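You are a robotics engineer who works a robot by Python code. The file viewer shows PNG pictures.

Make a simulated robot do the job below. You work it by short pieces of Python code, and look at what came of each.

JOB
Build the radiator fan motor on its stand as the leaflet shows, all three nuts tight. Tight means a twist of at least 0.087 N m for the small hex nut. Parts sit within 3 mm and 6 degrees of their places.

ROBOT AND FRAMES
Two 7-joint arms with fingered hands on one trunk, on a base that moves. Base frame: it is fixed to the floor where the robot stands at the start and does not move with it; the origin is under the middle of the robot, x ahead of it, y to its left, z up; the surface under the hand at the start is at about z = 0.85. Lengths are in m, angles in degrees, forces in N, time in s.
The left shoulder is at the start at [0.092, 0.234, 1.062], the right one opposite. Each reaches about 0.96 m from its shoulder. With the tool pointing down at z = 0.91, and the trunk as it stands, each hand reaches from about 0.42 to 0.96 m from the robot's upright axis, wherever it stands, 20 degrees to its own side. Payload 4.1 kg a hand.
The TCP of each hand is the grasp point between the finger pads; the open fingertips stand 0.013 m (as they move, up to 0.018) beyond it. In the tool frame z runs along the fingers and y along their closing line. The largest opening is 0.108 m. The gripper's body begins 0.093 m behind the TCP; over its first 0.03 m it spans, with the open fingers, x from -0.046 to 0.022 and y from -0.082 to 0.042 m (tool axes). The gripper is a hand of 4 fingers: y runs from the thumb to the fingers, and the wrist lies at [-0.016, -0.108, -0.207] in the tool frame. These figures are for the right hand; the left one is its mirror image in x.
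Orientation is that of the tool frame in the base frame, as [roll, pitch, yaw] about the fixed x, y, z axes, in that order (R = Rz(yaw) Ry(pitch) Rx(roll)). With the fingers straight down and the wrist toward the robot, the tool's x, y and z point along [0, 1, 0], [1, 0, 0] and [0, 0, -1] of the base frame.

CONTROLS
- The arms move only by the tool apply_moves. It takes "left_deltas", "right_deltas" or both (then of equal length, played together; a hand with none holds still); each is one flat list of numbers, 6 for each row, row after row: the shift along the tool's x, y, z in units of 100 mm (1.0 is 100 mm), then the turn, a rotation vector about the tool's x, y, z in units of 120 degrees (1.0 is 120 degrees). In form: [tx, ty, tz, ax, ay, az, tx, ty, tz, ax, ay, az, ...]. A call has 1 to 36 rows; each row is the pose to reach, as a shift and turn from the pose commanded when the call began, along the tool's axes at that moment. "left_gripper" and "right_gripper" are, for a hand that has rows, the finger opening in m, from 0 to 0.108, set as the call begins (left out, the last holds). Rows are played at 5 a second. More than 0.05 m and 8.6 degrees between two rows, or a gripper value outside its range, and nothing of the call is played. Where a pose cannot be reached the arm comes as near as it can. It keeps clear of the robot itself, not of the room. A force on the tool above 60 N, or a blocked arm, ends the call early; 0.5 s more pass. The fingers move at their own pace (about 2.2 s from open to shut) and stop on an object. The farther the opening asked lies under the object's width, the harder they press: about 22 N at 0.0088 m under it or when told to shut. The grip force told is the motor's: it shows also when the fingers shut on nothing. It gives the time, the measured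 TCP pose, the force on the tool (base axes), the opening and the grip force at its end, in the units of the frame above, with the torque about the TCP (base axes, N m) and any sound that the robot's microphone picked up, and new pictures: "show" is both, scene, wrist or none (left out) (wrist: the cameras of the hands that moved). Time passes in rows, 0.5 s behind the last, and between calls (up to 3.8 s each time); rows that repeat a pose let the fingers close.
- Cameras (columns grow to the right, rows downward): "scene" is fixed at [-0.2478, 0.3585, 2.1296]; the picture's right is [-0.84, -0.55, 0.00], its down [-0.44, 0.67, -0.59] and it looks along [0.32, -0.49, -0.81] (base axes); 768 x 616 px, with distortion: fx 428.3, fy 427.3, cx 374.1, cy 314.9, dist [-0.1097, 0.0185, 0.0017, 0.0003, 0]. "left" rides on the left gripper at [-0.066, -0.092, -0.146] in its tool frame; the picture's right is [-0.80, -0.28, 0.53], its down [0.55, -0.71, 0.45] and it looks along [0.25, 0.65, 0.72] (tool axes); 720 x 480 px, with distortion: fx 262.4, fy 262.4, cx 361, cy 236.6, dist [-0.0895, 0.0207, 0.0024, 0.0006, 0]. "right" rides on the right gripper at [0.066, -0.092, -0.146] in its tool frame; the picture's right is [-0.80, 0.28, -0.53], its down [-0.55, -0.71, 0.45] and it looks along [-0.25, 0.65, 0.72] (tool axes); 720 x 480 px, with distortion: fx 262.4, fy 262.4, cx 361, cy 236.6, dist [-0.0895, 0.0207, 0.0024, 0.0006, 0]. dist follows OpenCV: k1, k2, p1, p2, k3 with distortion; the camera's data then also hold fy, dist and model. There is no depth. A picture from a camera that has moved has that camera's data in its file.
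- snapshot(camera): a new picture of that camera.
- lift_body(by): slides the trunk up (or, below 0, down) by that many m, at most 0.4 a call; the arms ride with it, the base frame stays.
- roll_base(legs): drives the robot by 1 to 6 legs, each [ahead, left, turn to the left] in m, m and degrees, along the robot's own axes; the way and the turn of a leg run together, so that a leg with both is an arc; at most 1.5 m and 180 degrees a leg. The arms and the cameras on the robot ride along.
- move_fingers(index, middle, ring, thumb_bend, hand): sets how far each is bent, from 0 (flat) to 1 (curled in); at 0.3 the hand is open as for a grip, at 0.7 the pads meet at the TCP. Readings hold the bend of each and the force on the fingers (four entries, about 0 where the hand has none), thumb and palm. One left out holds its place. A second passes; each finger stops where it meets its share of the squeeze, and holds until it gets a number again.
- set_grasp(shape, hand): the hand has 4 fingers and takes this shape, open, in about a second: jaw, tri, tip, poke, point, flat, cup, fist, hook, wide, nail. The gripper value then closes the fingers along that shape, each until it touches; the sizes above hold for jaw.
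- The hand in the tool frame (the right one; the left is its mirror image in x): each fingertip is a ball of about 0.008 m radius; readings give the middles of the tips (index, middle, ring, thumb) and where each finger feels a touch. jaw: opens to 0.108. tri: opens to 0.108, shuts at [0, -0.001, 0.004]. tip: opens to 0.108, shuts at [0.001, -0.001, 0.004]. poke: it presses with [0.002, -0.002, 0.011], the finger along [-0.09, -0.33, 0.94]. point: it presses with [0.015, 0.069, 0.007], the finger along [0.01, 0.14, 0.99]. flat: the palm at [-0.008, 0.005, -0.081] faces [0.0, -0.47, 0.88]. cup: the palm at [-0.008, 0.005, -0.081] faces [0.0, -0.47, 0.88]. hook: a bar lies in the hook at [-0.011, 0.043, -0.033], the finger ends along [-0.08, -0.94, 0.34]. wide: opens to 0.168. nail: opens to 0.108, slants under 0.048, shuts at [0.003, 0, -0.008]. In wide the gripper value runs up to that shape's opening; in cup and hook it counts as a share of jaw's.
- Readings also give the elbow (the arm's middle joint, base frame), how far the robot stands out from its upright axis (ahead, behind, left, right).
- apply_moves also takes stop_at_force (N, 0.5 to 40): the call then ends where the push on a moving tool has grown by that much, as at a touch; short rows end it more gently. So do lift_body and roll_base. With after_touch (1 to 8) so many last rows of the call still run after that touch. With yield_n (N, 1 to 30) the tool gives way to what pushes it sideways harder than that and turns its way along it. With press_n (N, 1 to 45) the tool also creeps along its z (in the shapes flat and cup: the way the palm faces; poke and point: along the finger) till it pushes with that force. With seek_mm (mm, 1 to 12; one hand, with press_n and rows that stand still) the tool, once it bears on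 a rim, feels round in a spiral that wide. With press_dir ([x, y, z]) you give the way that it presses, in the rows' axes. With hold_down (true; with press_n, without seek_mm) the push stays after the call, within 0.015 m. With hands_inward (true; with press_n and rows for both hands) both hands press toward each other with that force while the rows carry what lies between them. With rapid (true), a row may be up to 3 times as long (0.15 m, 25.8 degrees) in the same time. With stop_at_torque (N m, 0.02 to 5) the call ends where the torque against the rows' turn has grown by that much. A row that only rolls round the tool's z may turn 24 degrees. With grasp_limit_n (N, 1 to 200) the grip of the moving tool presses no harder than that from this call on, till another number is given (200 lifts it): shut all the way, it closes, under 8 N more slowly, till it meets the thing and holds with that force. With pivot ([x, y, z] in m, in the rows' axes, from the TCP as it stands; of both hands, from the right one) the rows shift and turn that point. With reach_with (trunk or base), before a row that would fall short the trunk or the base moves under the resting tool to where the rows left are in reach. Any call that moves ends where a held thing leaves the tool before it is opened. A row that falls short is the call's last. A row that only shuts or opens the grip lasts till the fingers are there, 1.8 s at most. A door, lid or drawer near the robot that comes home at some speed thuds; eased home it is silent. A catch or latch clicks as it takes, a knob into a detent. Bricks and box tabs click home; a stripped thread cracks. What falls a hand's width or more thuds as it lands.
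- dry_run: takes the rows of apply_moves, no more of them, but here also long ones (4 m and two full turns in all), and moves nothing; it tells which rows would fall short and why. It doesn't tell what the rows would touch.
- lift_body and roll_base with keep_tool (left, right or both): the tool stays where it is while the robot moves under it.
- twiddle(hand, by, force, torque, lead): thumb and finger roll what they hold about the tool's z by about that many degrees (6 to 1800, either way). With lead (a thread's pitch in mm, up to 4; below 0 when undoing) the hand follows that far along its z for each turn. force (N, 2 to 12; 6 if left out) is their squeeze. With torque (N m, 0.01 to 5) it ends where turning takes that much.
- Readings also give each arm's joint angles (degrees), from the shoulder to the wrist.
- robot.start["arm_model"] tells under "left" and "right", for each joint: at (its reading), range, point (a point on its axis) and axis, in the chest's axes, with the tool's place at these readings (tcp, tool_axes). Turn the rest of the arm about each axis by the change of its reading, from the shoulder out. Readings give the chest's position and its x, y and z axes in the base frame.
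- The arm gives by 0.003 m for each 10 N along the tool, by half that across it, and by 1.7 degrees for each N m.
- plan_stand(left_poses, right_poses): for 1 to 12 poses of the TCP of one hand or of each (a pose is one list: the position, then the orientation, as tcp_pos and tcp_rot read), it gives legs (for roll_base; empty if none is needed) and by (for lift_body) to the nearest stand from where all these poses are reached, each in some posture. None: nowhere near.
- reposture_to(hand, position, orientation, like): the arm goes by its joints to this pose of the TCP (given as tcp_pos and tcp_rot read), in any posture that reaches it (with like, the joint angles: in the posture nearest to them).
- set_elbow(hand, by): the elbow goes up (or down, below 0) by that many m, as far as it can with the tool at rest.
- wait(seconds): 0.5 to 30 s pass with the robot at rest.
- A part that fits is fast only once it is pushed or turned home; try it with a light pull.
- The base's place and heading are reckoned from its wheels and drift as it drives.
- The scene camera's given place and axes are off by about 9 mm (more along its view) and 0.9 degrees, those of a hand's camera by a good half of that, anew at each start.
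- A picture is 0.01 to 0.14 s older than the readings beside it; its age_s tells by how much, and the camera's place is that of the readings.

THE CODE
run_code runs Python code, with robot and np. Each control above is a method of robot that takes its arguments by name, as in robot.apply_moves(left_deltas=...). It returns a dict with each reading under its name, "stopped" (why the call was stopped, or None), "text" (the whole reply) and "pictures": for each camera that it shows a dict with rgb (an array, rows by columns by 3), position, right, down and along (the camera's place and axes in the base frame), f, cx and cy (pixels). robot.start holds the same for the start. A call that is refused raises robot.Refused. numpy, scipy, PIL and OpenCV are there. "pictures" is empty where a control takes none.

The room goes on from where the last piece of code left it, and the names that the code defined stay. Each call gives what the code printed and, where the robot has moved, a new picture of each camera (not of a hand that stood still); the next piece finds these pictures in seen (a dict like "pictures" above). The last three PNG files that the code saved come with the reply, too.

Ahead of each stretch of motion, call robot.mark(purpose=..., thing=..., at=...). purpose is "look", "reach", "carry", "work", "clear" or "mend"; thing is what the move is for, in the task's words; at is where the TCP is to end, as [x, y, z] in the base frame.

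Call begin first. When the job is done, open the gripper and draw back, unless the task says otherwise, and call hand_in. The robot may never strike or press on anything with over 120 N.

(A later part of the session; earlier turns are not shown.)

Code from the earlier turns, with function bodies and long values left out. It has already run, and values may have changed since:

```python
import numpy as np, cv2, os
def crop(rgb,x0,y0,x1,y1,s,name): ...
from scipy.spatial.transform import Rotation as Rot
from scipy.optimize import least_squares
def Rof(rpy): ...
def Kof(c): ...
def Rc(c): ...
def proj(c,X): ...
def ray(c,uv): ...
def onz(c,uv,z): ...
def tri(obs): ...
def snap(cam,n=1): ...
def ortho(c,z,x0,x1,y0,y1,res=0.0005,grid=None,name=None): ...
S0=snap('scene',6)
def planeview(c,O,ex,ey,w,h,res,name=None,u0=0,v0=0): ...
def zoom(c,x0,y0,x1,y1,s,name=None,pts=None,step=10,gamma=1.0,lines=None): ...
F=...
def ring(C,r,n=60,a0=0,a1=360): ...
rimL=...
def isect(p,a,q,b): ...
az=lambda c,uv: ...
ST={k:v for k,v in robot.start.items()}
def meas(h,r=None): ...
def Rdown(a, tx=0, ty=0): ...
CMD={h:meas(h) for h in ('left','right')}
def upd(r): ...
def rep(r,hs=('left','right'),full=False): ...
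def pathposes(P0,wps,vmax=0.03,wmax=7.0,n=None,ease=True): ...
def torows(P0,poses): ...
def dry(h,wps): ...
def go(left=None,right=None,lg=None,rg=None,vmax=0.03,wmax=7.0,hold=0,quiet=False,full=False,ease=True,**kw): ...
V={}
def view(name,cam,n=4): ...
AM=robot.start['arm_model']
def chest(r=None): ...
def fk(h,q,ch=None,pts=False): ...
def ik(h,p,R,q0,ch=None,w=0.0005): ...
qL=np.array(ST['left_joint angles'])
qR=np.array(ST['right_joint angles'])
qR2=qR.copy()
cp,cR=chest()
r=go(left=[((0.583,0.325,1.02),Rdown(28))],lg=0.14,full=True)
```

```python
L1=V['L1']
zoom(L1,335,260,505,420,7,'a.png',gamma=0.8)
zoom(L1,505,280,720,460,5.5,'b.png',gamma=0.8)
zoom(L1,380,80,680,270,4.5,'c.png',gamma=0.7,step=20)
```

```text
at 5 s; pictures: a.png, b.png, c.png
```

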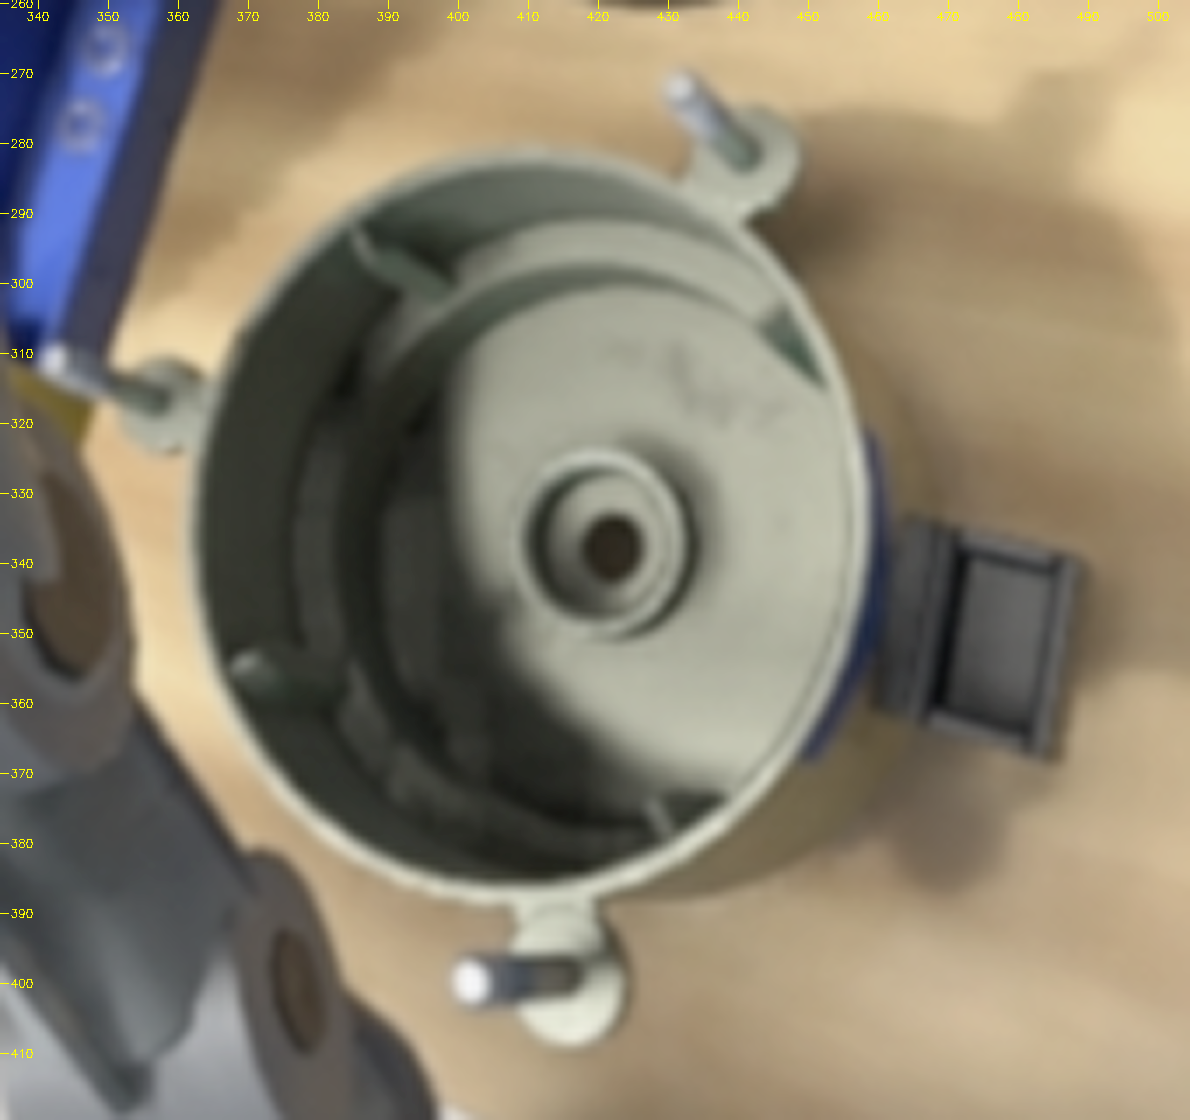

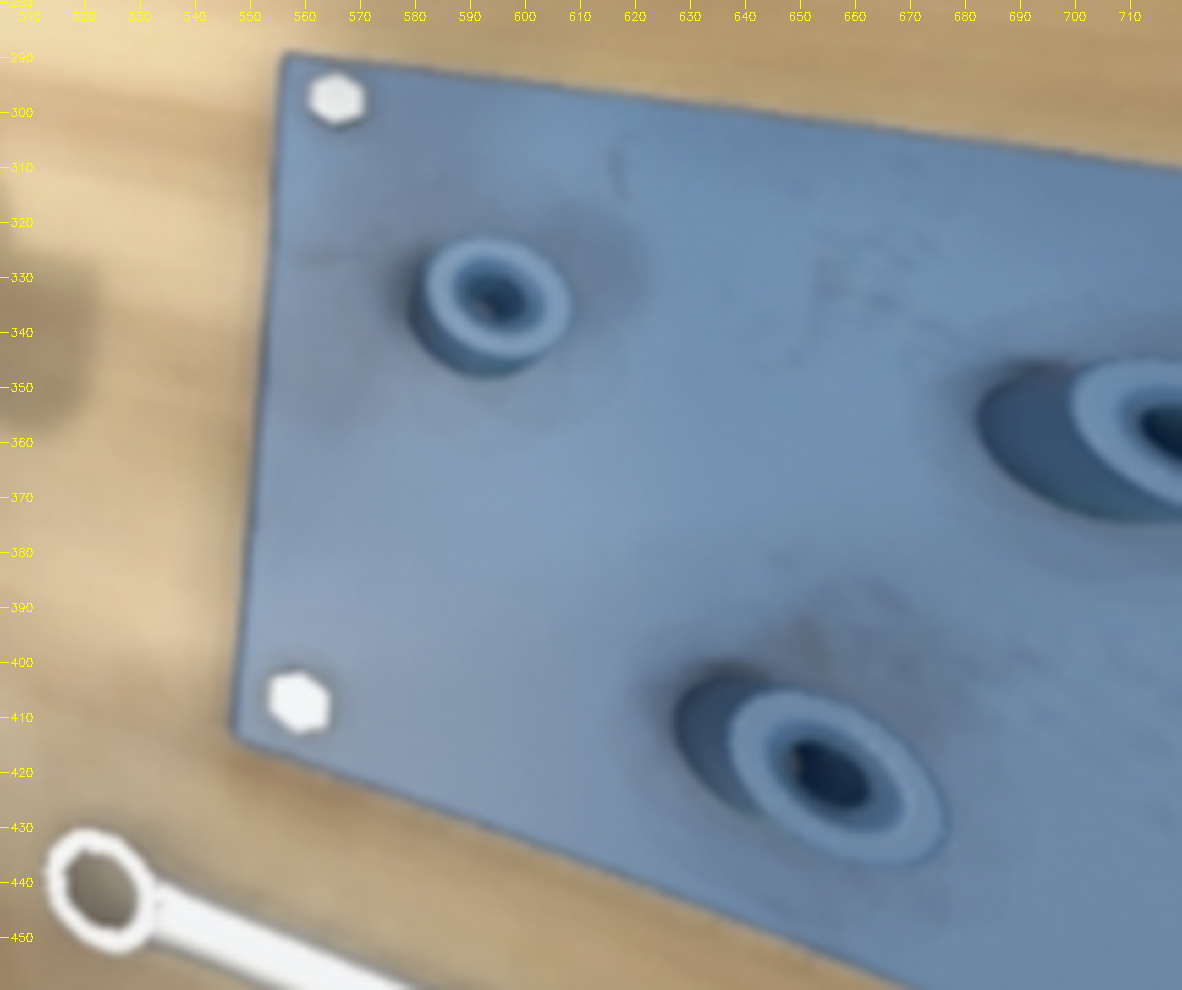

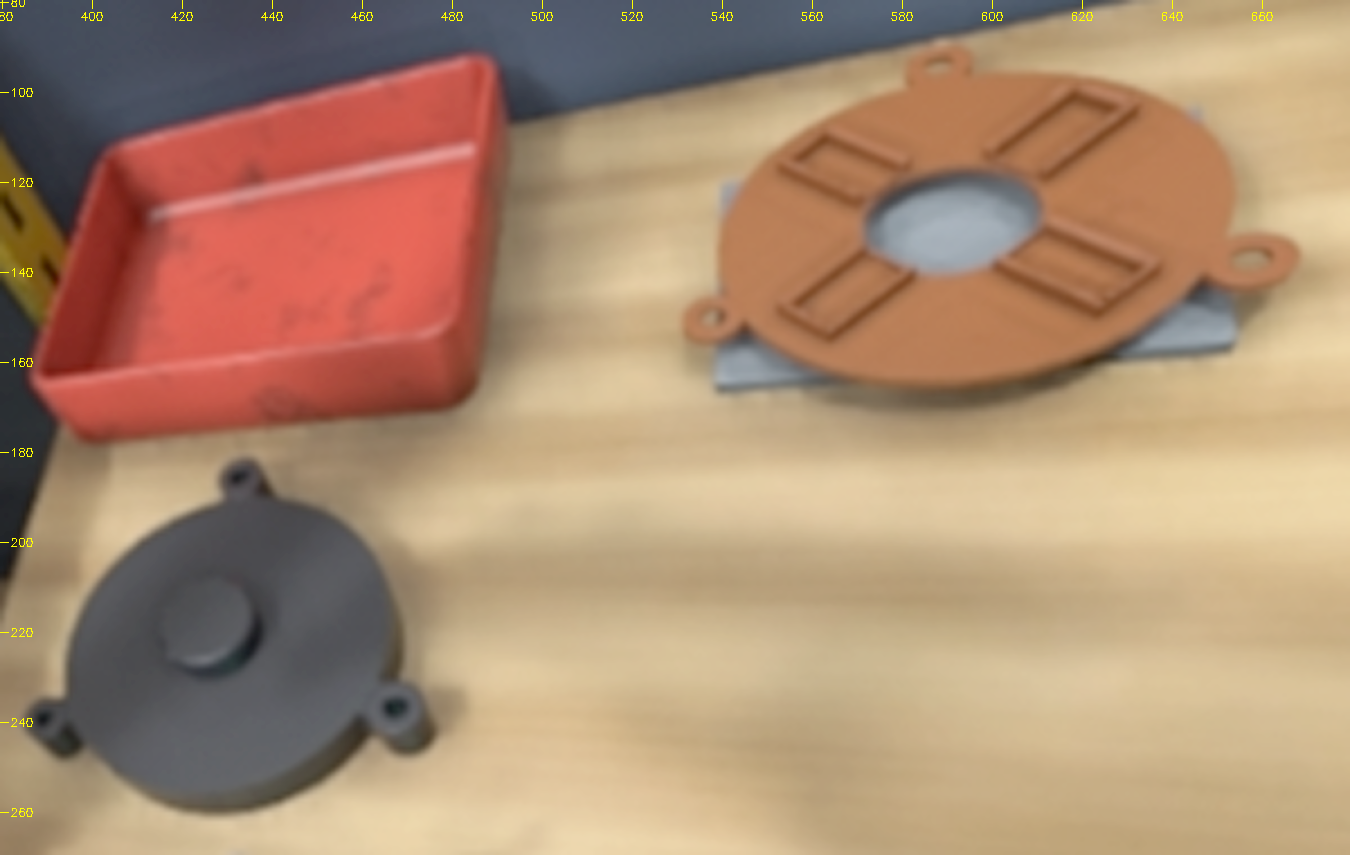

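```python
from scipy.sparse import lil_matrix
NOM={}
for h,nm in (('left','L0'),('right','R0')):
    c=V[nm];NOM[h]=(np.array([-0.066 if h=='left' else 0.066,-0.092,-0.146]),c['tcp'][1].T@Rc(c))
HE={'left':np.zeros(6),'right':np.zeros(6),'scene':np.zeros(6)}
DV={}
def cal(c,he=None,dv=None):
    if isinstance(c,str):
        if dv is None: dv=DV.get(c)
        c=V[c]
    cam=c['cam'];he=HE[cam] if he is None else he
    dR=Rot.from_rotvec(np.radians(he[3:])).as_matrix()
    if cam=='scene': p=S0['position']+he[:3]/1000;R=dR@Rc(S0)
    else:
        tp,tR=c['tcp']
        if dv is not None: tp=tp+dv[:3]/1000;tR=Rot.from_rotvec(np.radians(dv[3:])).as_matrix()@tR
        p=tp+tR@(NOM[cam][0]+he[:3]/1000);R=tR@dR@NOM[cam][1]
    d=dict(c);d.update(position=p,right=R[:,0],down=R[:,1],along=R[:,2]);return d
OBS={}   # name -> {view:(u,v)}
PTS={}
ZPR={}   # name -> (z,sigma mm)
def addobs(view,**k):
    for n,uv in k.items(): OBS.setdefault(n,{})[view]=uv
def ba(verbose=True,sp=0.4,sv=(0.4,0.08),show=None):
    names=[n for n,o in OBS.items() if len(o)>=2 or n in ZPR]
    views=sorted({v for n in names for v in OBS[n]}); hv=[v for v in views if V[v]['cam']!='scene']
    cams=['left','right','scene'];x0=[HE[c] for c in cams]+[DV.get(v,np.zeros(6)) for v in hv]
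    for n in names:
        if n not in PTS:
            o=OBS[n]
            PTS[n]=tri([(cal(v),uv) for v,uv in o.items()])[0] if len(o)>1 else onz(cal(list(o)[0]),list(o.values())[0],ZPR[n][0])
        x0.append(PTS[n]*1000)
    x0=np.concatenate(x0);o0=18+6*len(hv)
    byv={v:([i for i,n in enumerate(names) if v in OBS[n]],np.array([OBS[n][v] for n in names if v in OBS[n]],float)) for v in views}
    zi=[i for i,n in enumerate(names) if n in ZPR]
    def res(x,det=False):
        X=x[o0:].reshape(-1,3);out=[];D={}
        for v in views:
            ci=cams.index(V[v]['cam']);dv=x[18+6*hv.index(v):24+6*hv.index(v)] if v in hv else None
            e=proj(cal(V[v],x[6*ci:6*ci+6],dv),X[byv[v][0]]/1000)-byv[v][1];D[v]=e
            e=e.ravel()/sp; out.append(np.sign(e)*np.sqrt(2*4*(np.sqrt(1+e*e/4)-1)+1e-18))
        if det: return D
        out+=[x[:12]/np.array([3,3,3,.35,.35,.35]*2),x[12:18]/np.array([7,7,7,.6,.6,.6]),x[18:o0]/np.array(([sv[0]]*3+[sv[1]]*3)*len(hv))]
        out.append(np.array([(X[i,2]-ZPR[names[i]][0]*1000)/ZPR[names[i]][1] for i in zi]))
        return np.concatenate(out)
    s=least_squares(res,x0,x_scale='jac');x=s.x
    cov=np.linalg.pinv(s.jac.T@s.jac);sd=np.sqrt(np.diag(cov))
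    for i,c in enumerate(cams): HE[c]=x[6*i:6*i+6]; print(c,np.round(HE[c],2),'+-',np.round(sd[6*i:6*i+6],2))
    for i,v in enumerate(hv): DV[v]=x[18+6*i:24+6*i]
    D=res(x,True)
    for v in views:
        bad=[(names[i],np.round(e,1)) for i,e in zip(byv[v][0],D[v]) if np.abs(e).max()>1.0]
        if verbose or bad: print(v,len(D[v]),'rms %.2f'%np.sqrt((D[v]**2).mean()),np.round(DV.get(v,np.zeros(1)),2),bad)
    for i,n in enumerate(names):
        PTS[n]=x[o0+3*i:o0+3*i+3]/1000
        if (show is None and verbose) or (show and n.startswith(tuple(show))): print(n,PTS[n],np.round(sd[o0+3*i:o0+3*i+3],1))
for k,(a,b) in F.items():
    if k not in('sock1','sock2','earA','earB','hole'): addobs('L0',**{k:a});addobs('S0',**{k:b})
addobs('L1',scrBL=(565.8,297.5),scrFL=(558.9,407.3),postBL=(595,333.2),postF=(656.3,420.6),studA=(431.6,272.3),studB=(401.8,399.7),studC=(342.5,311),covear=(467.2,236.3),
  cov2=(389.3,239.3),cov0=(432.7,185.3),bpR=(657.7,137),bpL=(537.9,150),bpB=(588.5,94),plBL=(556.3,289.2),plFL=(546.7,413.3),ringsp=(522.7,441.7),covboss=(425.6,217.6),seat=(421,337.1))
addobs('S0',studC=(128.7,442.6),plBL=(180.5,393.8),plFL=(198.7,417.4),ringsp=(198.5,427.2),leafBL=(199.3,351.3))
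addobs('L0',cov2=(378.7,325.5),cov0=(393.3,273.5),bpR=(510.3,204),bpL=(451.5,228.4),bpB=(463.8,183.7),plBL=(502.6,317.9),plFL=(535.5,403),ringsp=(532.6,429.6),covboss=(399,300.3),leafBL=(560,232))
addobs('R0',leafBL=(93,194),wash=(47.7,382.8),brgA=(119.9,352.5),nutA=(262.6,409.6),matBR=(317.5,421.7))
addobs('S0',wash=(260.7,348.5),brgA=(257.6,336.3),nutA=(286.9,302.8))
ba()
```

```text
left [-0.54 -1.4  -2.22  0.09 -0.29  0.06] +- [1.89 1.94 2.66 0.24 0.24 0.29]
right [-0.27 -0.32  1.44  0.1  -0.12  0.01] +- [2.43 2.4  2.69 0.29 0.31 0.33]
scene [ 4.79 -6.05 -4.23 -0.05 -0.05 -0.16] +- [5.83 5.74 5.73 0.27 0.24 0.31]
L0 20 rms 0.15 [-0.09  0.04  0.2  -0.01  0.02 -0.03] []
L1 17 rms 0.11 [ 0.08 -0.01 -0.17  0.01 -0.02  0.03] []
R0 4 rms 0.03 [-0.01 -0.   -0.03 -0.01  0.   -0.  ] []
S0 18 rms 0.22 [0.] []
scrBL [0.6144 0.1897 0.8648] [2.  1.7 4.9]
scrBR [0.592  0.0865 0.8642] [2.  1.9 4.9]
scrFR [0.4969 0.1077 0.8636] [1.7 1.7 4.3]
scrFL [0.5195 0.2107 0.8645] [1.6 1.6 4.1]
postBL [0.5768 0.1777 0.8914] [1.7 1.6 4.3]
postBR [0.5633 0.1147 0.8888] [1.8 1.7 4.5]
postF [0.5209 0.1567 0.8904] [1.6 1.6 3.8]
studA [0.6217 0.2985 0.9441] [2.1 1.9 4.1]
studB [0.5134 0.3223 0.942 ] [1.7 1.8 3.6]
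covear [0.6941 0.278  0.8698] [2.8 2.  5.2]
studC [0.5898 0.4062 0.9292] [2.1 2.3 3.8]
cov2 [0.7082 0.3869 0.8693] [3.8 3.6 6.6]
cov0 [0.7827 0.3192 0.8751] [4.6 2.7 6.1]
bpR [0.7777 0.0739 0.8714] [3.6 2.7 5.1]
bpL [0.8014 0.1811 0.8711] [4.4 2.2 5.6]
bpB [0.8734 0.109  0.8721] [5.  2.9 5.5]
plBL [0.6246 0.1957 0.8594] [2.1 1.7 5. ]
plFL [0.5131 0.2204 0.8567] [1.6 1.6 4.2]
ringsp [0.4887 0.2417 0.8576] [1.6 1.6 4. ]
covboss [0.7268 0.3286 0.879 ] [3.9 2.8 6.3]
leafBL [0.6953 0.0455 0.8566] [2.4 2.2 3.9]
wash [ 0.5127 -0.0841  0.8665] [2.2 2.3 4.6]
brgA [ 0.5563 -0.1159  0.867 ] [2.2 2.3 4.9]
nutA [ 0.5642 -0.2877  0.8699] [2.7 3.9 7.5]
at 5 s; pictures: none, as the robot has not moved
```

```python
def uz(pts,x0,y0,s): return (np.array(pts,float)+0.5)/s-0.5+[x0,y0]
def fitc(X):
    f=least_squares(lambda p:np.linalg.norm(X[:,:2]-p[:2],axis=1)-p[2],[*X[:,:2].mean(0),0.02]);return f.x,np.abs(f.fun).max()
hd=lambda v:np.degrees(np.arctan2(v[1],v[0]))
rim1=uz([(195,530),(205,420),(250,320),(340,220),(440,168),(540,155),(640,172),(730,225),(800,305),(848,410),(861,510),(845,630),(800,730),(730,812),(640,868),(510,895),(400,878),(300,810),(230,700),(200,610)],335,260,7)
del OBS['studC']['S0']
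for z in (0.905,0.91,0.915,0.92,0.925):
    print(z,fitc(onz(cal('L1'),rim1,z)),fitc(onz(cal('L0'),rimL,z))[0])
z=0.919;C=fitc(onz(cal('L1'),rim1,z))[0]
for n in ('studA','studB','studC'):
    X=onz(cal('L1'),OBS[n]['L1'],0.943);print(n,X,hd(X[:2]-C[:2]),np.linalg.norm(X[:2]-C[:2]))
for uv in uz([(748,160),(568,987),(163,405)],335,260,7):
    X=onz(cal('L1'),uv,0.918);print('ear',X,hd(X[:2]-C[:2]),np.linalg.norm(X[:2]-C[:2]))
for z in (0.89,0.9):
    X=onz(cal('L1'),uz([(948,522),(1088,557),(1055,762),(915,718)],335,260,7),z);print(X,hd(X.mean(0)[:2]-C[:2]),hd(X[1]+X[2]-X[0]-X[3]),hd(X[0]+X[1]-X[2]-X[3])-90)
print('stand',hd(PTS['scrBL']-PTS['scrFL']),hd(PTS['scrBR']-PTS['scrFR']),np.mean([PTS[k] for k in ('scrBL','scrBR','scrFL','scrFR')],0))
SC=np.mean([PTS[k] for k in ('scrBL','scrBR','scrFL','scrFR')],0)
for n in ('postBL','postBR','postF'): print(n,hd(PTS[n]-SC),np.linalg.norm((PTS[n]-SC)[:2]))
c=cal('L1');p,R=c['tcp']
T=[p+R@t for t in c['tips']]
def ball(c,X,r=0.008):
    d=X-c['position'];d/=np.linalg.norm(d);a=np.cross(d,[0,0,1.]);a/=np.linalg.norm(a);b=np.cross(d,a);t=np.linspace(0,2*np.pi,30)
    return proj(c,X+r*(np.outer(np.cos(t),a)+np.outer(np.sin(t),b)))
zoom(L1,250,160,420,460,4,'a.png',gamma=0.7,lines=[ball(c,t) for t in T])
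```

```text
0.905 (array([0.5749, 0.3391, 0.0535]), np.float64(0.0007692433884907077)) [0.5739 0.3376 0.0532]
0.91 (array([0.5741, 0.3369, 0.0525]), np.float64(0.0007546926872257637)) [0.5732 0.336  0.0526]
0.915 (array([0.5732, 0.3347, 0.0515]), np.float64(0.0007401419860341499)) [0.5726 0.3343 0.0519]
0.92 (array([0.5724, 0.3325, 0.0505]), np.float64(0.0007255912847258239)) [0.572  0.3327 0.0512]
0.925 (array([0.5716, 0.3303, 0.0495]), np.float64(0.0007110405835636172)) [0.5713 0.331  0.0506]
studA [0.622  0.2987 0.943 ] -34.74767153347406 0.06010660757558046
studB [0.5135 0.3222 0.943 ] -169.67104710076862 0.060097146871680655
studC [0.5866 0.3957 0.943 ] 77.44571861392077 0.06433707518878255
ear [0.6202 0.2969 0.918 ] -37.128802182696354 0.059727142325137726
ear [0.5126 0.3199 0.918 ] -167.74259868524175 0.061381972230937915
ear [0.5853 0.392  0.918 ] 77.8420854028008 0.060360662110988526
[[0.5752 0.2772 0.89  ]
 [0.571  0.2592 0.89  ]
 [0.5451 0.265  0.89  ]
 [0.5493 0.2826 0.89  ]] -101.36342511820888 -103.29774973552283 -102.22769804708187
[[0.5736 0.2753 0.9   ]
 [0.5696 0.2579 0.9   ]
 [0.5446 0.2634 0.9   ]
 [0.5487 0.2805 0.9   ]] -101.9360831143619 -103.2977497355228 -102.22769804708183
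stand -12.458486235874028 -12.54520932934477 [0.5557 0.1486 0.8643]
postBL 53.94882151543088 0.035916327423948624
postBR -77.35083910000247 0.03473903000971652
postF 166.9415194919682 0.035761664127635
at 5 s; pictures: a.png
```

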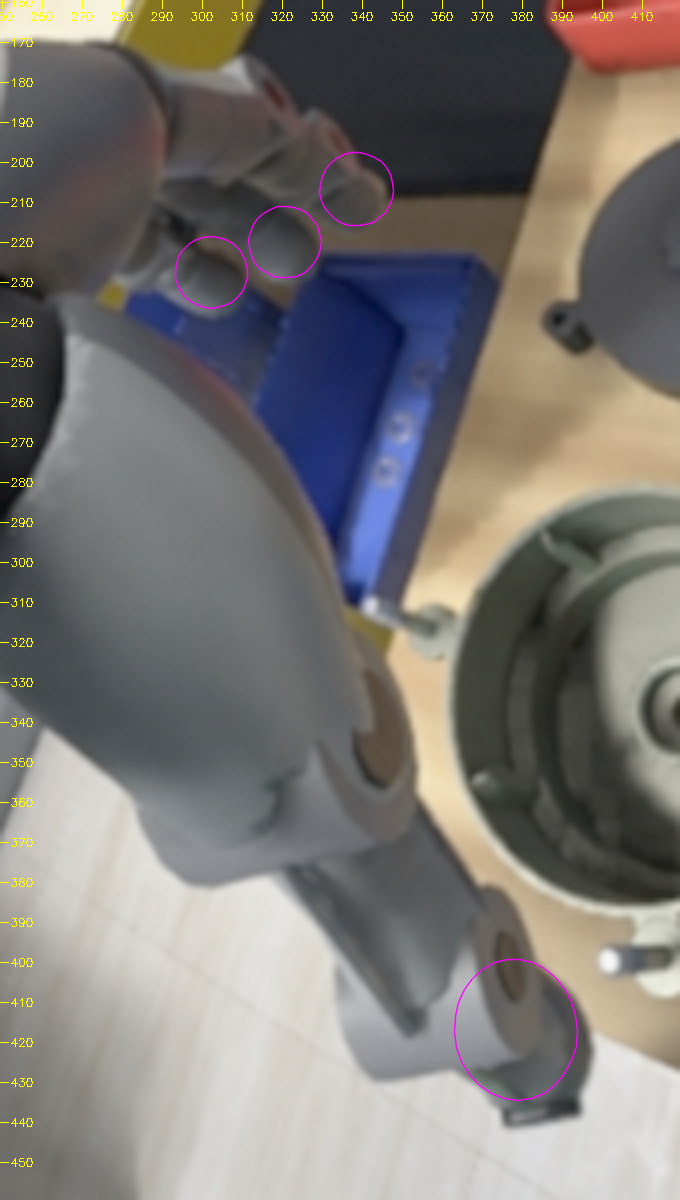

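```python
r=go(left=[((0.578,0.3255,0.955),Rdown(36))],full=True)
L2=view('L2','left')
c=cal('L2');p,R=c['tcp']
zoom(L2,300,200,520,450,5,'a.png',gamma=0.75,lines=[proj(c,ring((0.5725,0.333,0.919),0.0507))])
zoom(L2,500,240,720,480,5,'b.png',gamma=0.8)
zoom(L2,380,30,720,230,4,'c.png',gamma=0.7,step=20)
```

```text
t 6.4 stopped: None
  > left joints allow a turn about the tool's z of: [270.0, -70.0]
left [0.5792, 0.3237, 0.9567] [179.8, 0.0, 126.0] F [0.0, 0.4, 0.6] T [0.03, 0.02, -0.04] open 0.1392 grip 0.1
   tips [[-0.0095, 0.0787, -0.0054], [0.0108, 0.0783, -0.0057], [0.0282, 0.0792, -0.0106], [0.0094, -0.0765, -0.0061]] ff [0.0, 0.1, 0.0, 0.1, 0.0, 0.0] bend [0.22, 0.22, 0.2, 0.0] 
   q [50.2, 69.3, -47.9, 133.4, 47.1, -105.0, 100.8] elbow [0.293, 0.5563, 1.0997]
   meas-cmd mm [ 1.2 -1.8  1.7] deg [ 0.1176 -0.1618 -0.    ]
at 6 s; pictures: scene, left, a.png, b.png, c.png
```

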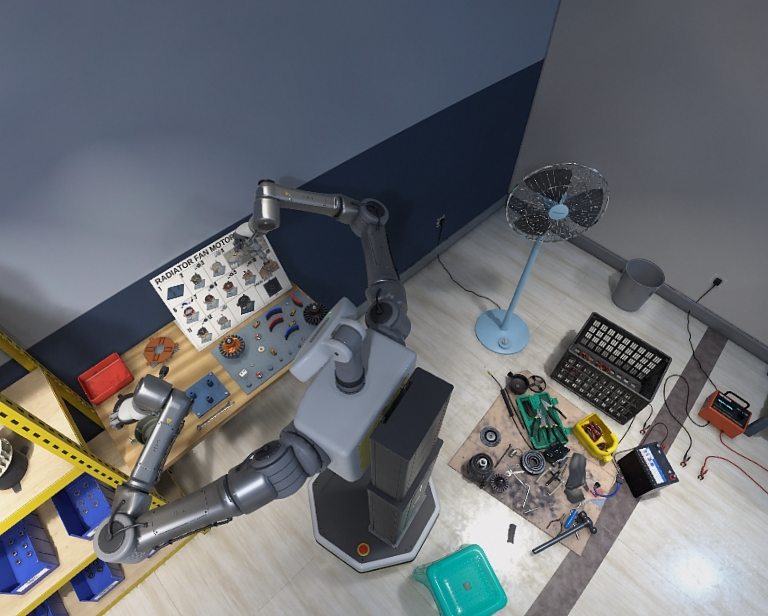

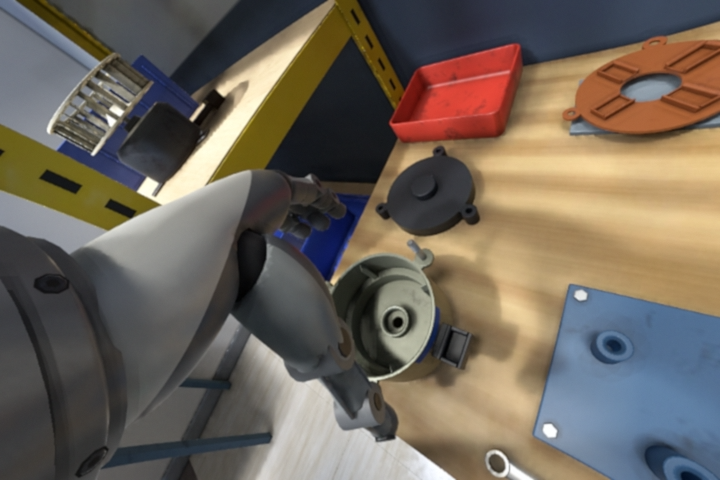

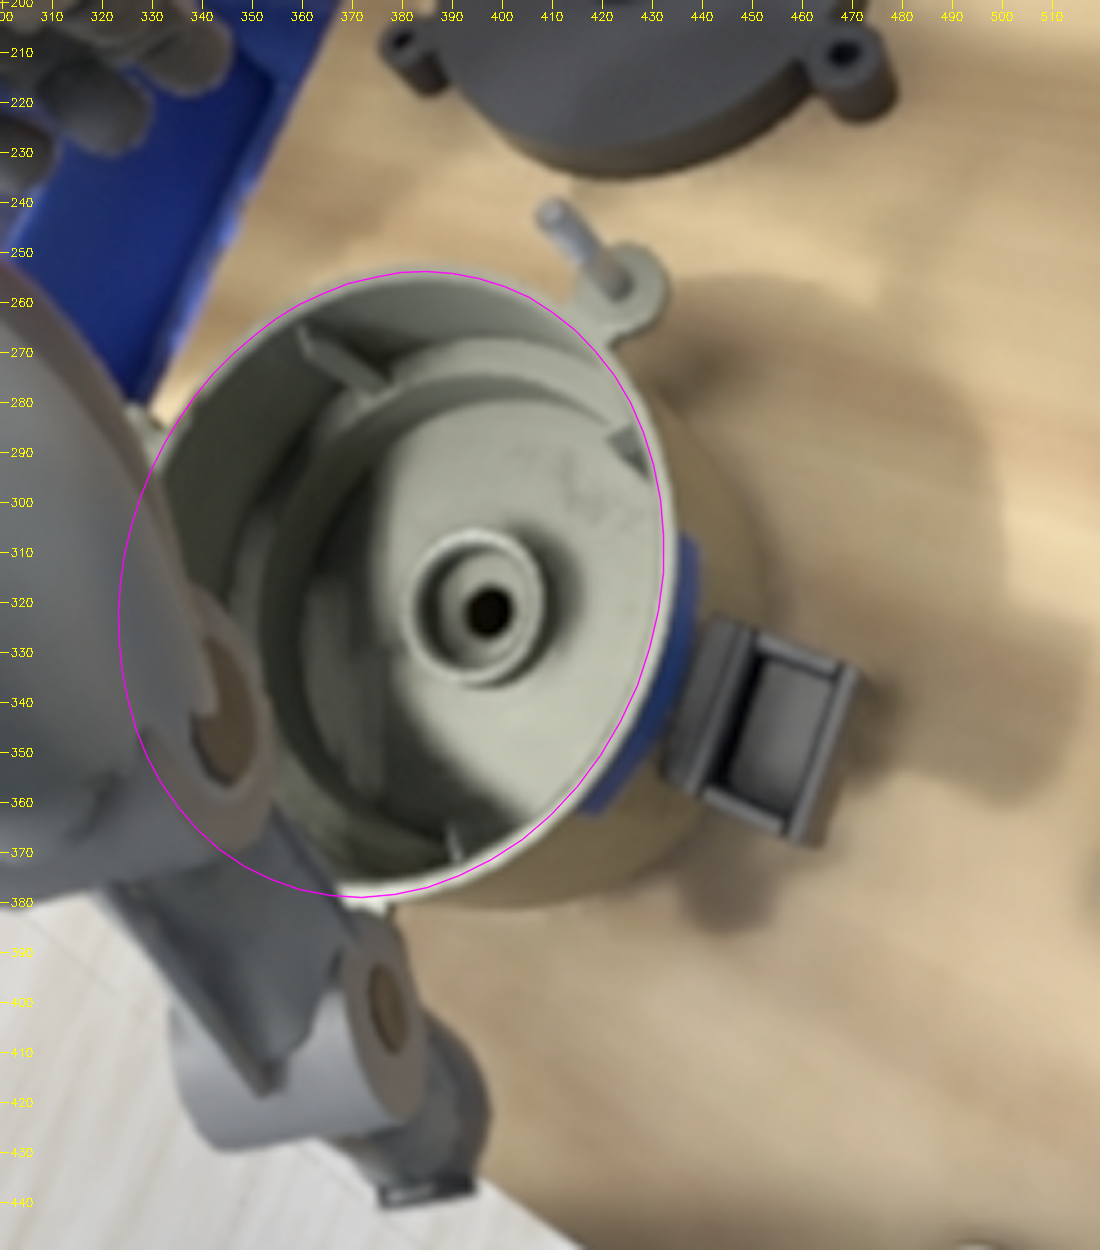

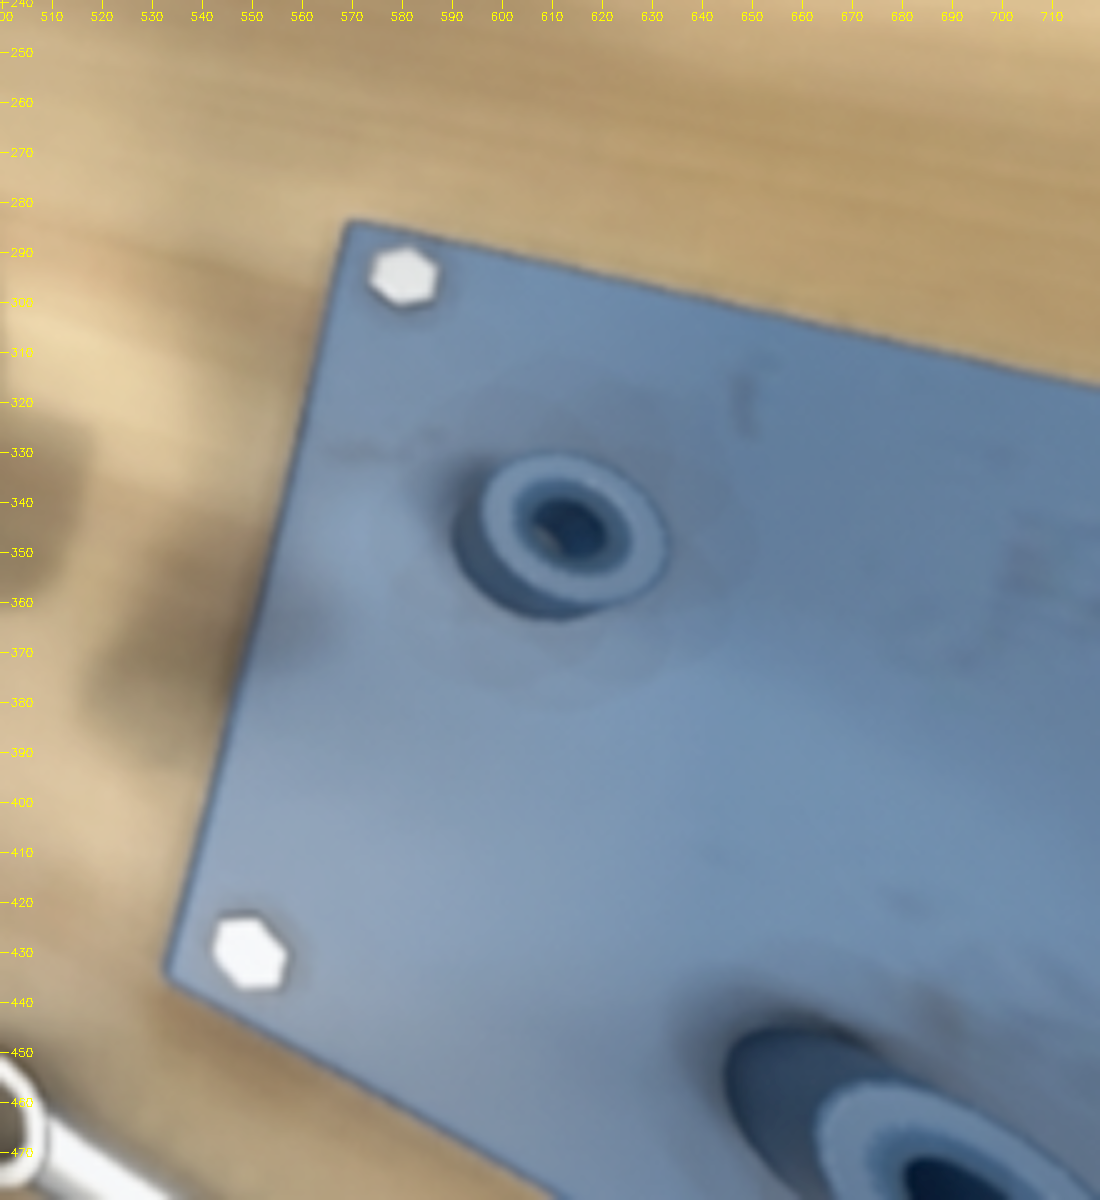

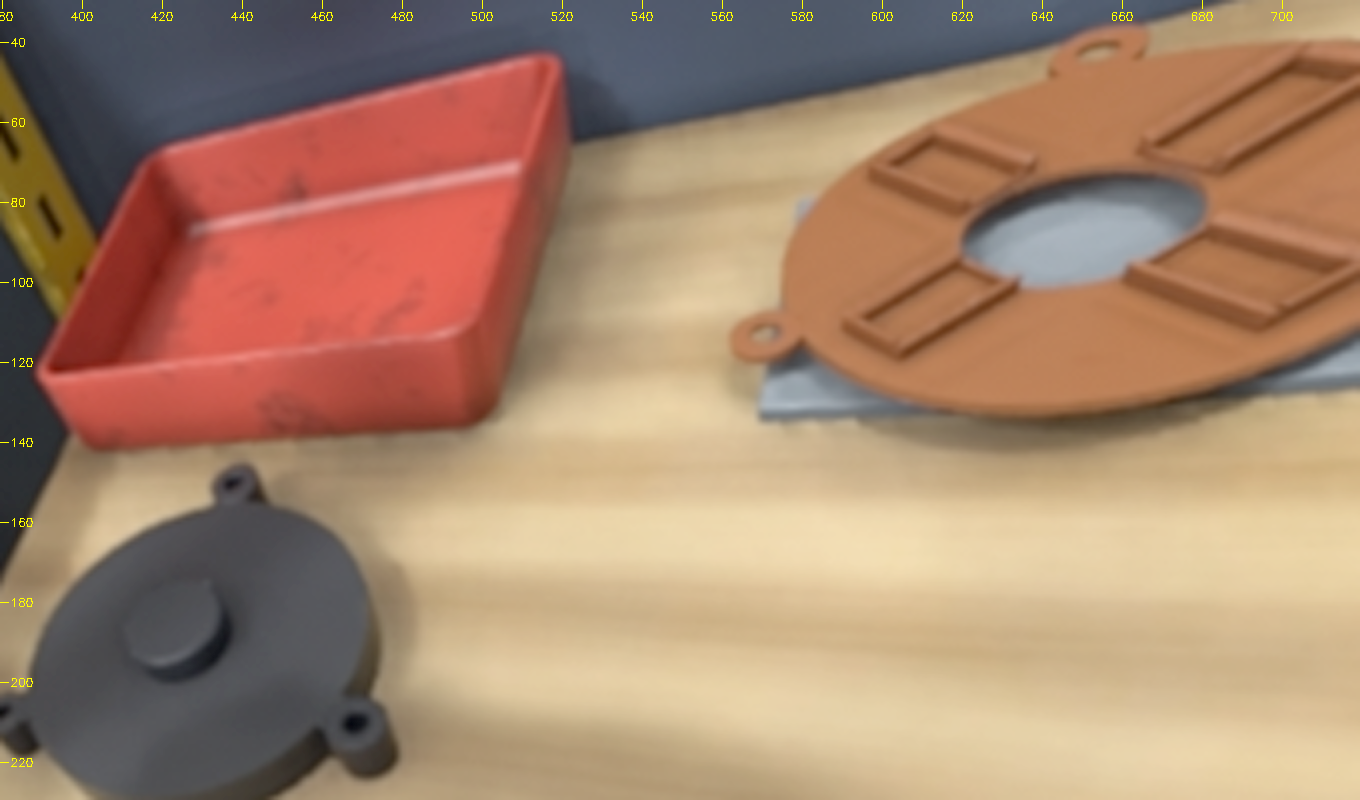

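```python
def camtcp(c):
    R=Rc(c)@NOM[c['cam']][1].T; return c['position']-R@NOM[c['cam']][0],R
for n in ('L0','L1','L2'):
    c=V[n];p,R=camtcp(c);print(n,c['position'],(p-c['tcp'][0])*1000,np.degrees(Rot.from_matrix(R@c['tcp'][1].T).as_rotvec()))
for i in range(3):
    c=robot.snapshot(camera='left')['pictures']['left'];print(c['position'],c['along'],c['age_s'])
print(seen['left']['position'])
a=lambda *p:uz(p,300,200,5)[0]; b=lambda *p:uz(p,500,240,5)[0]; cc=lambda *p:uz(p,380,30,4)[0]
addobs('L2',studA=a((553,213)),covear=a((843,53)),cov2=a((403,40)),seat=a((473,604)),scrBL=b((404,276)),scrFL=b((250,953)),postBL=b((572,527)),plBL=b((348,219)),plFL=b((163,974)),
 cov0=cc((235,483)),bpL=cc((766,333)),bpB=cc((1099,51)),covboss=cc((173,620)),hole=a((490,611)))
addobs('L1',hole=uz([(611,547)],335,260,7)[0]);addobs('L0',hole=(436.6,391))
for n,p1,p2 in (('sk1',(948,522),(760,620)),('sk2',(1088,557),(862,668)),('sk3',(1055,762),(805,845)),('sk4',(915,718),(690,785))):
    addobs('L1',**{n:uz([p1],335,260,7)[0]});addobs('L2',**{n:a(p2)})
ba()
```

```text
L0 [0.5229 0.2085 1.3024] [-1.555   2.155  -1.1449] [ 0.  0. -0.]
L1 [0.5329 0.2245 1.1661] [ 0.192   1.22   -0.9446] [ 0.1283 -0.0377  0.0321]
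L2 [0.5424 0.2174 1.1013] [-1.0785  1.5433 -1.1045] [ 0.0452  0.178  -0.0673]
[0.5424 0.2174 1.1013] [ 0.3802  0.584  -0.7172] 0.029
[0.5424 0.2174 1.1013] [ 0.3802  0.584  -0.7172] 0.029
[0.5424 0.2174 1.1013] [ 0.3802  0.584  -0.7172] 0.029
[0.5424 0.2174 1.1013]
left [-0.43 -0.88 -2.16  0.04 -0.27  0.08] +- [1.79 1.81 2.65 0.23 0.22 0.29]
right [ 0.02  0.05  1.27  0.06 -0.09  0.02] +- [2.4  2.38 2.68 0.29 0.31 0.33]
scene [ 4.04 -4.75 -4.34 -0.19 -0.06 -0.  ] +- [5.71 5.72 5.61 0.28 0.24 0.31]
L0 21 rms 0.16 [-0.12  0.07  0.26 -0.01  0.03 -0.02] []
L1 22 rms 0.16 [ 0.38 -0.19 -0.3   0.01 -0.01  0.04] []
L2 18 rms 0.12 [-0.27  0.14  0.07 -0.   -0.01 -0.02] []
R0 4 rms 0.03 [ 0.    0.   -0.02 -0.01  0.   -0.  ] []
S0 17 rms 0.21 [0.] []
scrBL [0.6157 0.1899 0.8627] [1.9 1.5 4.6]
scrBR [0.5929 0.0867 0.8637] [1.8 1.8 4.8]
scrFR [0.4976 0.1079 0.8629] [1.6 1.6 4.1]
scrFL [0.5204 0.2108 0.8628] [1.5 1.4 3.7]
postBL [0.5776 0.1779 0.8907] [1.6 1.5 4. ]
postBR [0.5642 0.1149 0.8881] [1.6 1.6 4.4]
postF [0.5217 0.1569 0.8894] [1.5 1.5 3.6]
studA [0.6233 0.2994 0.9418] [1.8 1.7 3.3]
studB [0.5141 0.3232 0.9406] [1.6 1.7 3.4]
covear [0.6959 0.2788 0.8676] [2.4 1.8 4.1]
cov2 [0.7088 0.387  0.8698] [2.6 2.6 4.1]
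cov0 [0.7871 0.3208 0.8703] [3.3 2.3 4.2]
bpR [0.7792 0.0739 0.8705] [3.5 2.7 4.8]
bpL [0.8029 0.1815 0.8703] [3.3 2.1 4. ]
bpB [0.8756 0.1089 0.8709] [3.8 2.6 4.1]
plBL [0.6259 0.1961 0.8577] [1.9 1.5 4.6]
plFL [0.514  0.2208 0.8553] [1.5 1.4 3.7]
ringsp [0.4894 0.2422 0.8561] [1.5 1.5 3.8]
covboss [0.727  0.3285 0.8804] [2.7 2.2 4. ]
seat [0.5726 0.3296 0.8852] [1.7 2.5 5.3]
leafBL [0.6959 0.0459 0.857 ] [2.3 2.1 3.9]
wash [ 0.5134 -0.0838  0.8674] [2.1 2.2 4.6]
brgA [ 0.557  -0.1156  0.868 ] [2.1 2.2 4.9]
nutA [ 0.5647 -0.2866  0.8725] [2.6 3.8 7.5]
hole [0.5746 0.3359 0.8656] [1.7 2.2 4.6]
sk1 [0.5775 0.2787 0.8838] [1.8 2.1 6.5]
sk2 [0.5694 0.2571 0.9078] [1.7 1.8 6.4]
sk3 [0.5454 0.2634 0.9027] [1.5 1.8 5.9]
sk4 [0.5497 0.2802 0.903 ] [1.5 1.9 5.4]
at 6 s; pictures: none, as the robot has not moved
```

```python
r=go(left=[((0.578,0.3265,0.908),Rdown(36))],stop_at_force=6,vmax=0.012)
if not r['stopped']:
    r=go(left=[CMD['left']],lg=0.088,hold=4,full=True)
L3=view('L3','left')
zoom(L3,250,170,500,450,4,'a.png',gamma=0.7)
```

```text
t 8.8 stopped: None
  > left joints allow a turn about the tool's z of: [270.0, -60.0]
left [0.5782, 0.3251, 0.9094] [179.9, -0.2, 126.0] F [-0.3, 0.0, 1.2] T [0.0, -0.03, -0.02] open 0.1392 grip 0.0
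   meas-cmd mm [ 0.2 -1.4  1.4] deg [ 0.2206  0.0367 -0.0002]
t 11.3 stopped: None
  > left joints allow a turn about the tool's z of: [270.0, -60.0]
left [0.578, 0.3246, 0.9121] [179.6, 0.2, 126.0] F [2.0, 0.5, 2.4] T [0.12, -0.29, 0.0] open 0.1038 grip 21.9
   tips [[-0.0091, 0.0567, 0.0051], [0.0104, 0.058, 0.005], [0.0275, 0.0546, 0.0006], [0.0067, -0.0581, 0.0033]] ff [16.7, 5.3, 2.5, 0.0, 20.8, 0.0] bend [0.31, 0.33, 0.35, 0.32] 
   q [45.5, 67.9, -50.8, 132.3, 40.3, -101.6, 101.5] elbow [0.2888, 0.5555, 1.0764]
   meas-cmd mm [ 0.  -1.9  4.1] deg [ 0.0733 -0.4412  0.0007]
at 11 s; pictures: scene, left, a.png
```

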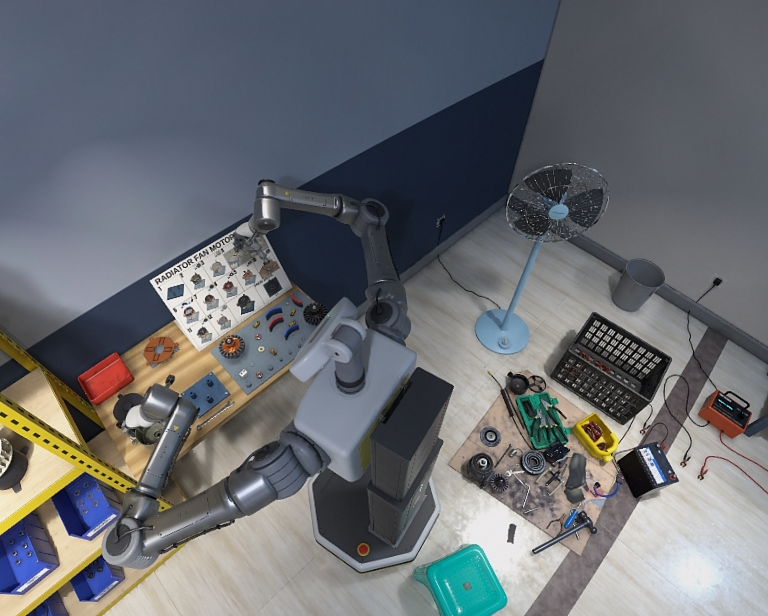

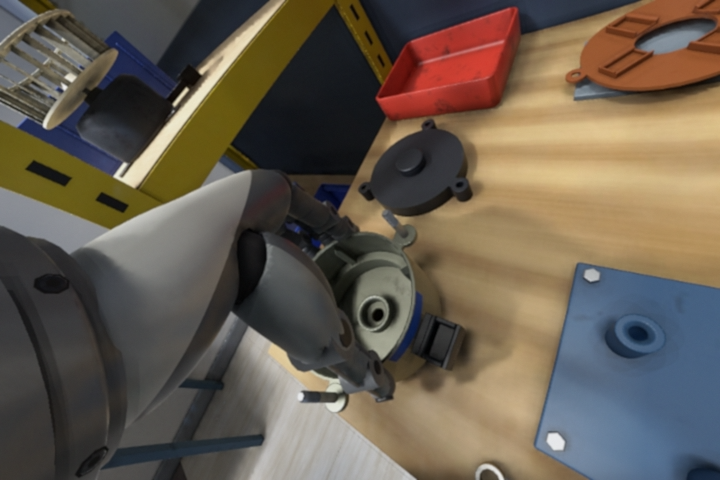

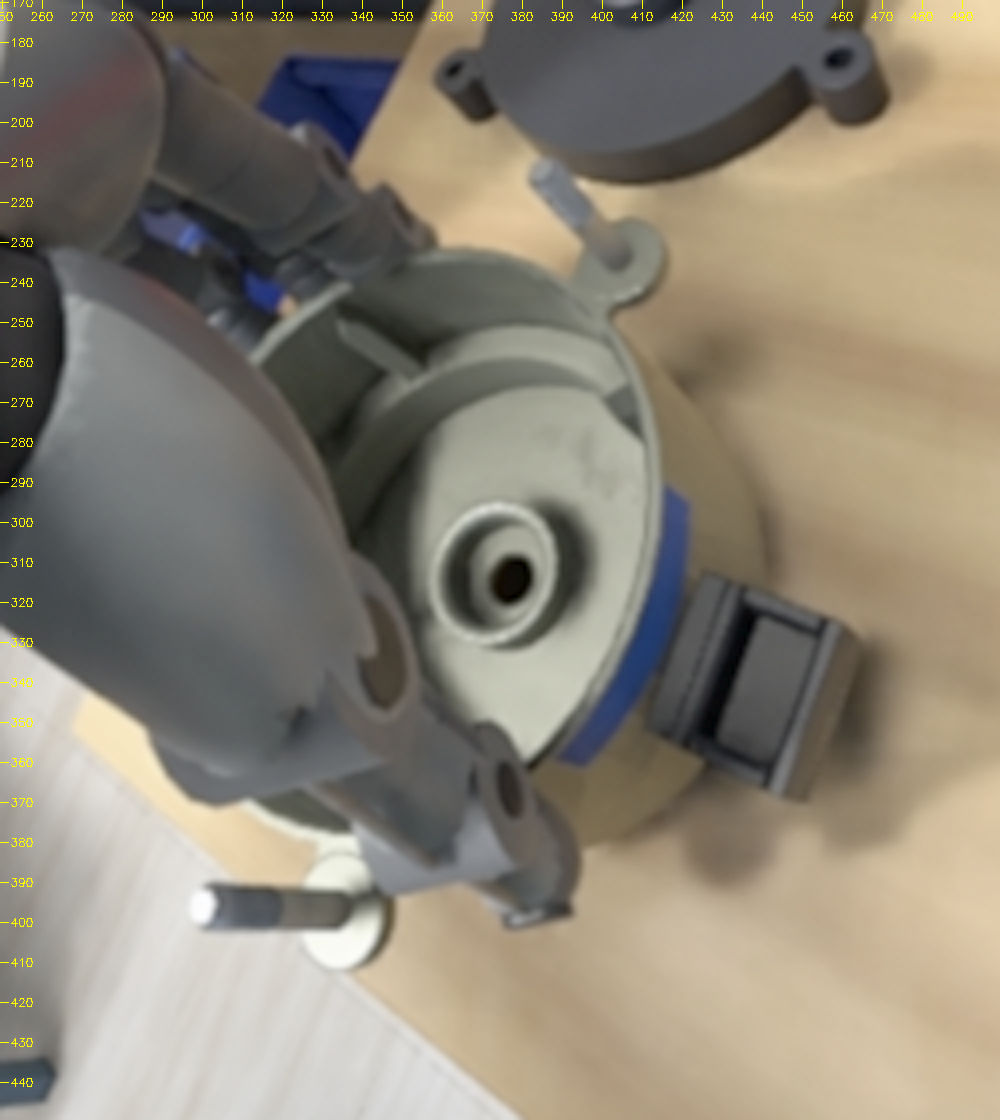

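```python
a=lambda *p:uz(p,250,170,4)[0]
for n,p in (('studA',(543,172)),('studB',(203,905)),('seat',(495,574)),('hole',(511,579)),('covear',(839,58)),('cov2',(457,68)),('sk2',(840,624)),('sk3',(778,792))):
    print(n,a(p)-proj(cal('L3'),PTS[n]))
print(ST['text'])
robot.mark(purpose='carry',thing='motor housing',at=[0.561,0.155,0.94])
r=go(left=[((0.578,0.3265,0.93),Rdown(36))],vmax=0.008,hold=2,full=True)
L4=view('L4','left')
zoom(L4,250,170,500,450,4,'a.png',gamma=0.7)
```

```text
studA [1.4371 2.9527]
studB [-3.2619  8.2124]
seat [3.0722 6.0023]
hole [1.1661 4.5176]
covear [1.2979 0.3631]
cov2 [1.1617 0.0407]
sk2 [2.6344 7.7242]
sk3 [1.3255 6.1387]
time_s: 11.3
left_tcp_pos: [0.578, 0.3246, 0.9121]
left_tcp_rot: [179.6, 0.2, 126.0]
left_force: [2.0, 0.5, 2.4]
left_mean force: [0.04, -0.03, 1.12]
left_wrist_torque: [0.12, -0.29, 0.0]
left_opening: 0.1038
left_gripper_force: 21.9
left_shape: wide
left_bend: [0.31, 0.33, 0.35, 0.32]
left_finger forces: [16.7, 5.3, 2.5, 0.0, 20.8, 0.0]
left_fingertips: [[-0.0091, 0.0567, 0.0051], [0.0104, 0.058, 0.005], [0.0275, 0.0546, 0.0006], [0.0067, -0.0581, 0.0033]]
left_touch: [[-0.007, 0.0489, -0.0043], [0.0092, 0.0515, 0.0054], [0.0275, 0.0507, 0.0006], [0.0065, -0.0507, -0.0059]]
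left_joint angles: [45.5, 67.9, -50.8, 132.3, 40.3, -101.6, 101.5]
left_elbow: [0.2888, 0.5555, 1.0764]
right_tcp_pos: [0.641, -0.2551, 1.1079]
right_tcp_rot: [-179.9, 0.0, 90.0]
right_force: [-0.4, -0.1, -0.2]
right_mean force: [-0.11, -0.15, 0.1]
right_wrist_torque: [0.0, -0.01, 0.02]
right_opening: 0.1079
right_gripper_force: 0.0
right_shape: jaw
right_bend: [0.3, 0.3, 0.3, 0.3]
right_finger forces: [0.0, 0.0, 0.0, 0.0, 0.0, 0.1]
right_fingertips: [[0.0092, 0.0611, 0.0047], [-0.0107, 0.0617, 0.004], [-0.0283, 0.0621, 0.0001], [-0.0071, -0.0614, 0.0025]]
right_joint angles: [74.6, 68.9, -41.9, 98.7, -108.0, 88.0, -137.1]
right_elbow: [0.3411, -0.5261, 1.2001]
left joints allow a turn about the tool's z of: [270.0, -60.0]
trunk travel left (down, up): [-0.65, 0.29]
robot x, y, heading: [-0.0012, -0.0002, -0.1]
stands out: [0.723, 0.289, 0.627, 0.602]
chest position: [0.005, -0.0005, 1.1443]
chest axes: [[1.0, 0.0, -0.0039], [0.0, 1.0, 0.0], [0.0039, 0.0, 1.0]]
t 13.0 stopped: None
  > left joints allow a turn about the tool's z of: [270.0, -60.0]
left [0.5785, 0.326, 0.9301] [-179.9, 0.1, 125.9] F [0.0, 0.1, -4.6] T [-0.01, -0.01, 0.03] open 0.1038 grip 22.1
   tips [[-0.0095, 0.0558, 0.0045], [0.0104, 0.058, 0.005], [0.0275, 0.0546, 0.0006], [0.0067, -0.0581, 0.0033]] ff [12.2, 5.5, 2.9, 0.1, 20.3, 0.1] bend [0.32, 0.33, 0.35, 0.31] 
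   q [47.6, 69.0, -49.8, 132.9, 43.8, -102.5, 101.3] elbow [0.2891, 0.5543, 1.0896]
   meas-cmd mm [ 0.5 -0.5  0.1] deg [-0.1397  0.0222 -0.1001]
at 13 s; pictures: scene, left, a.png
```

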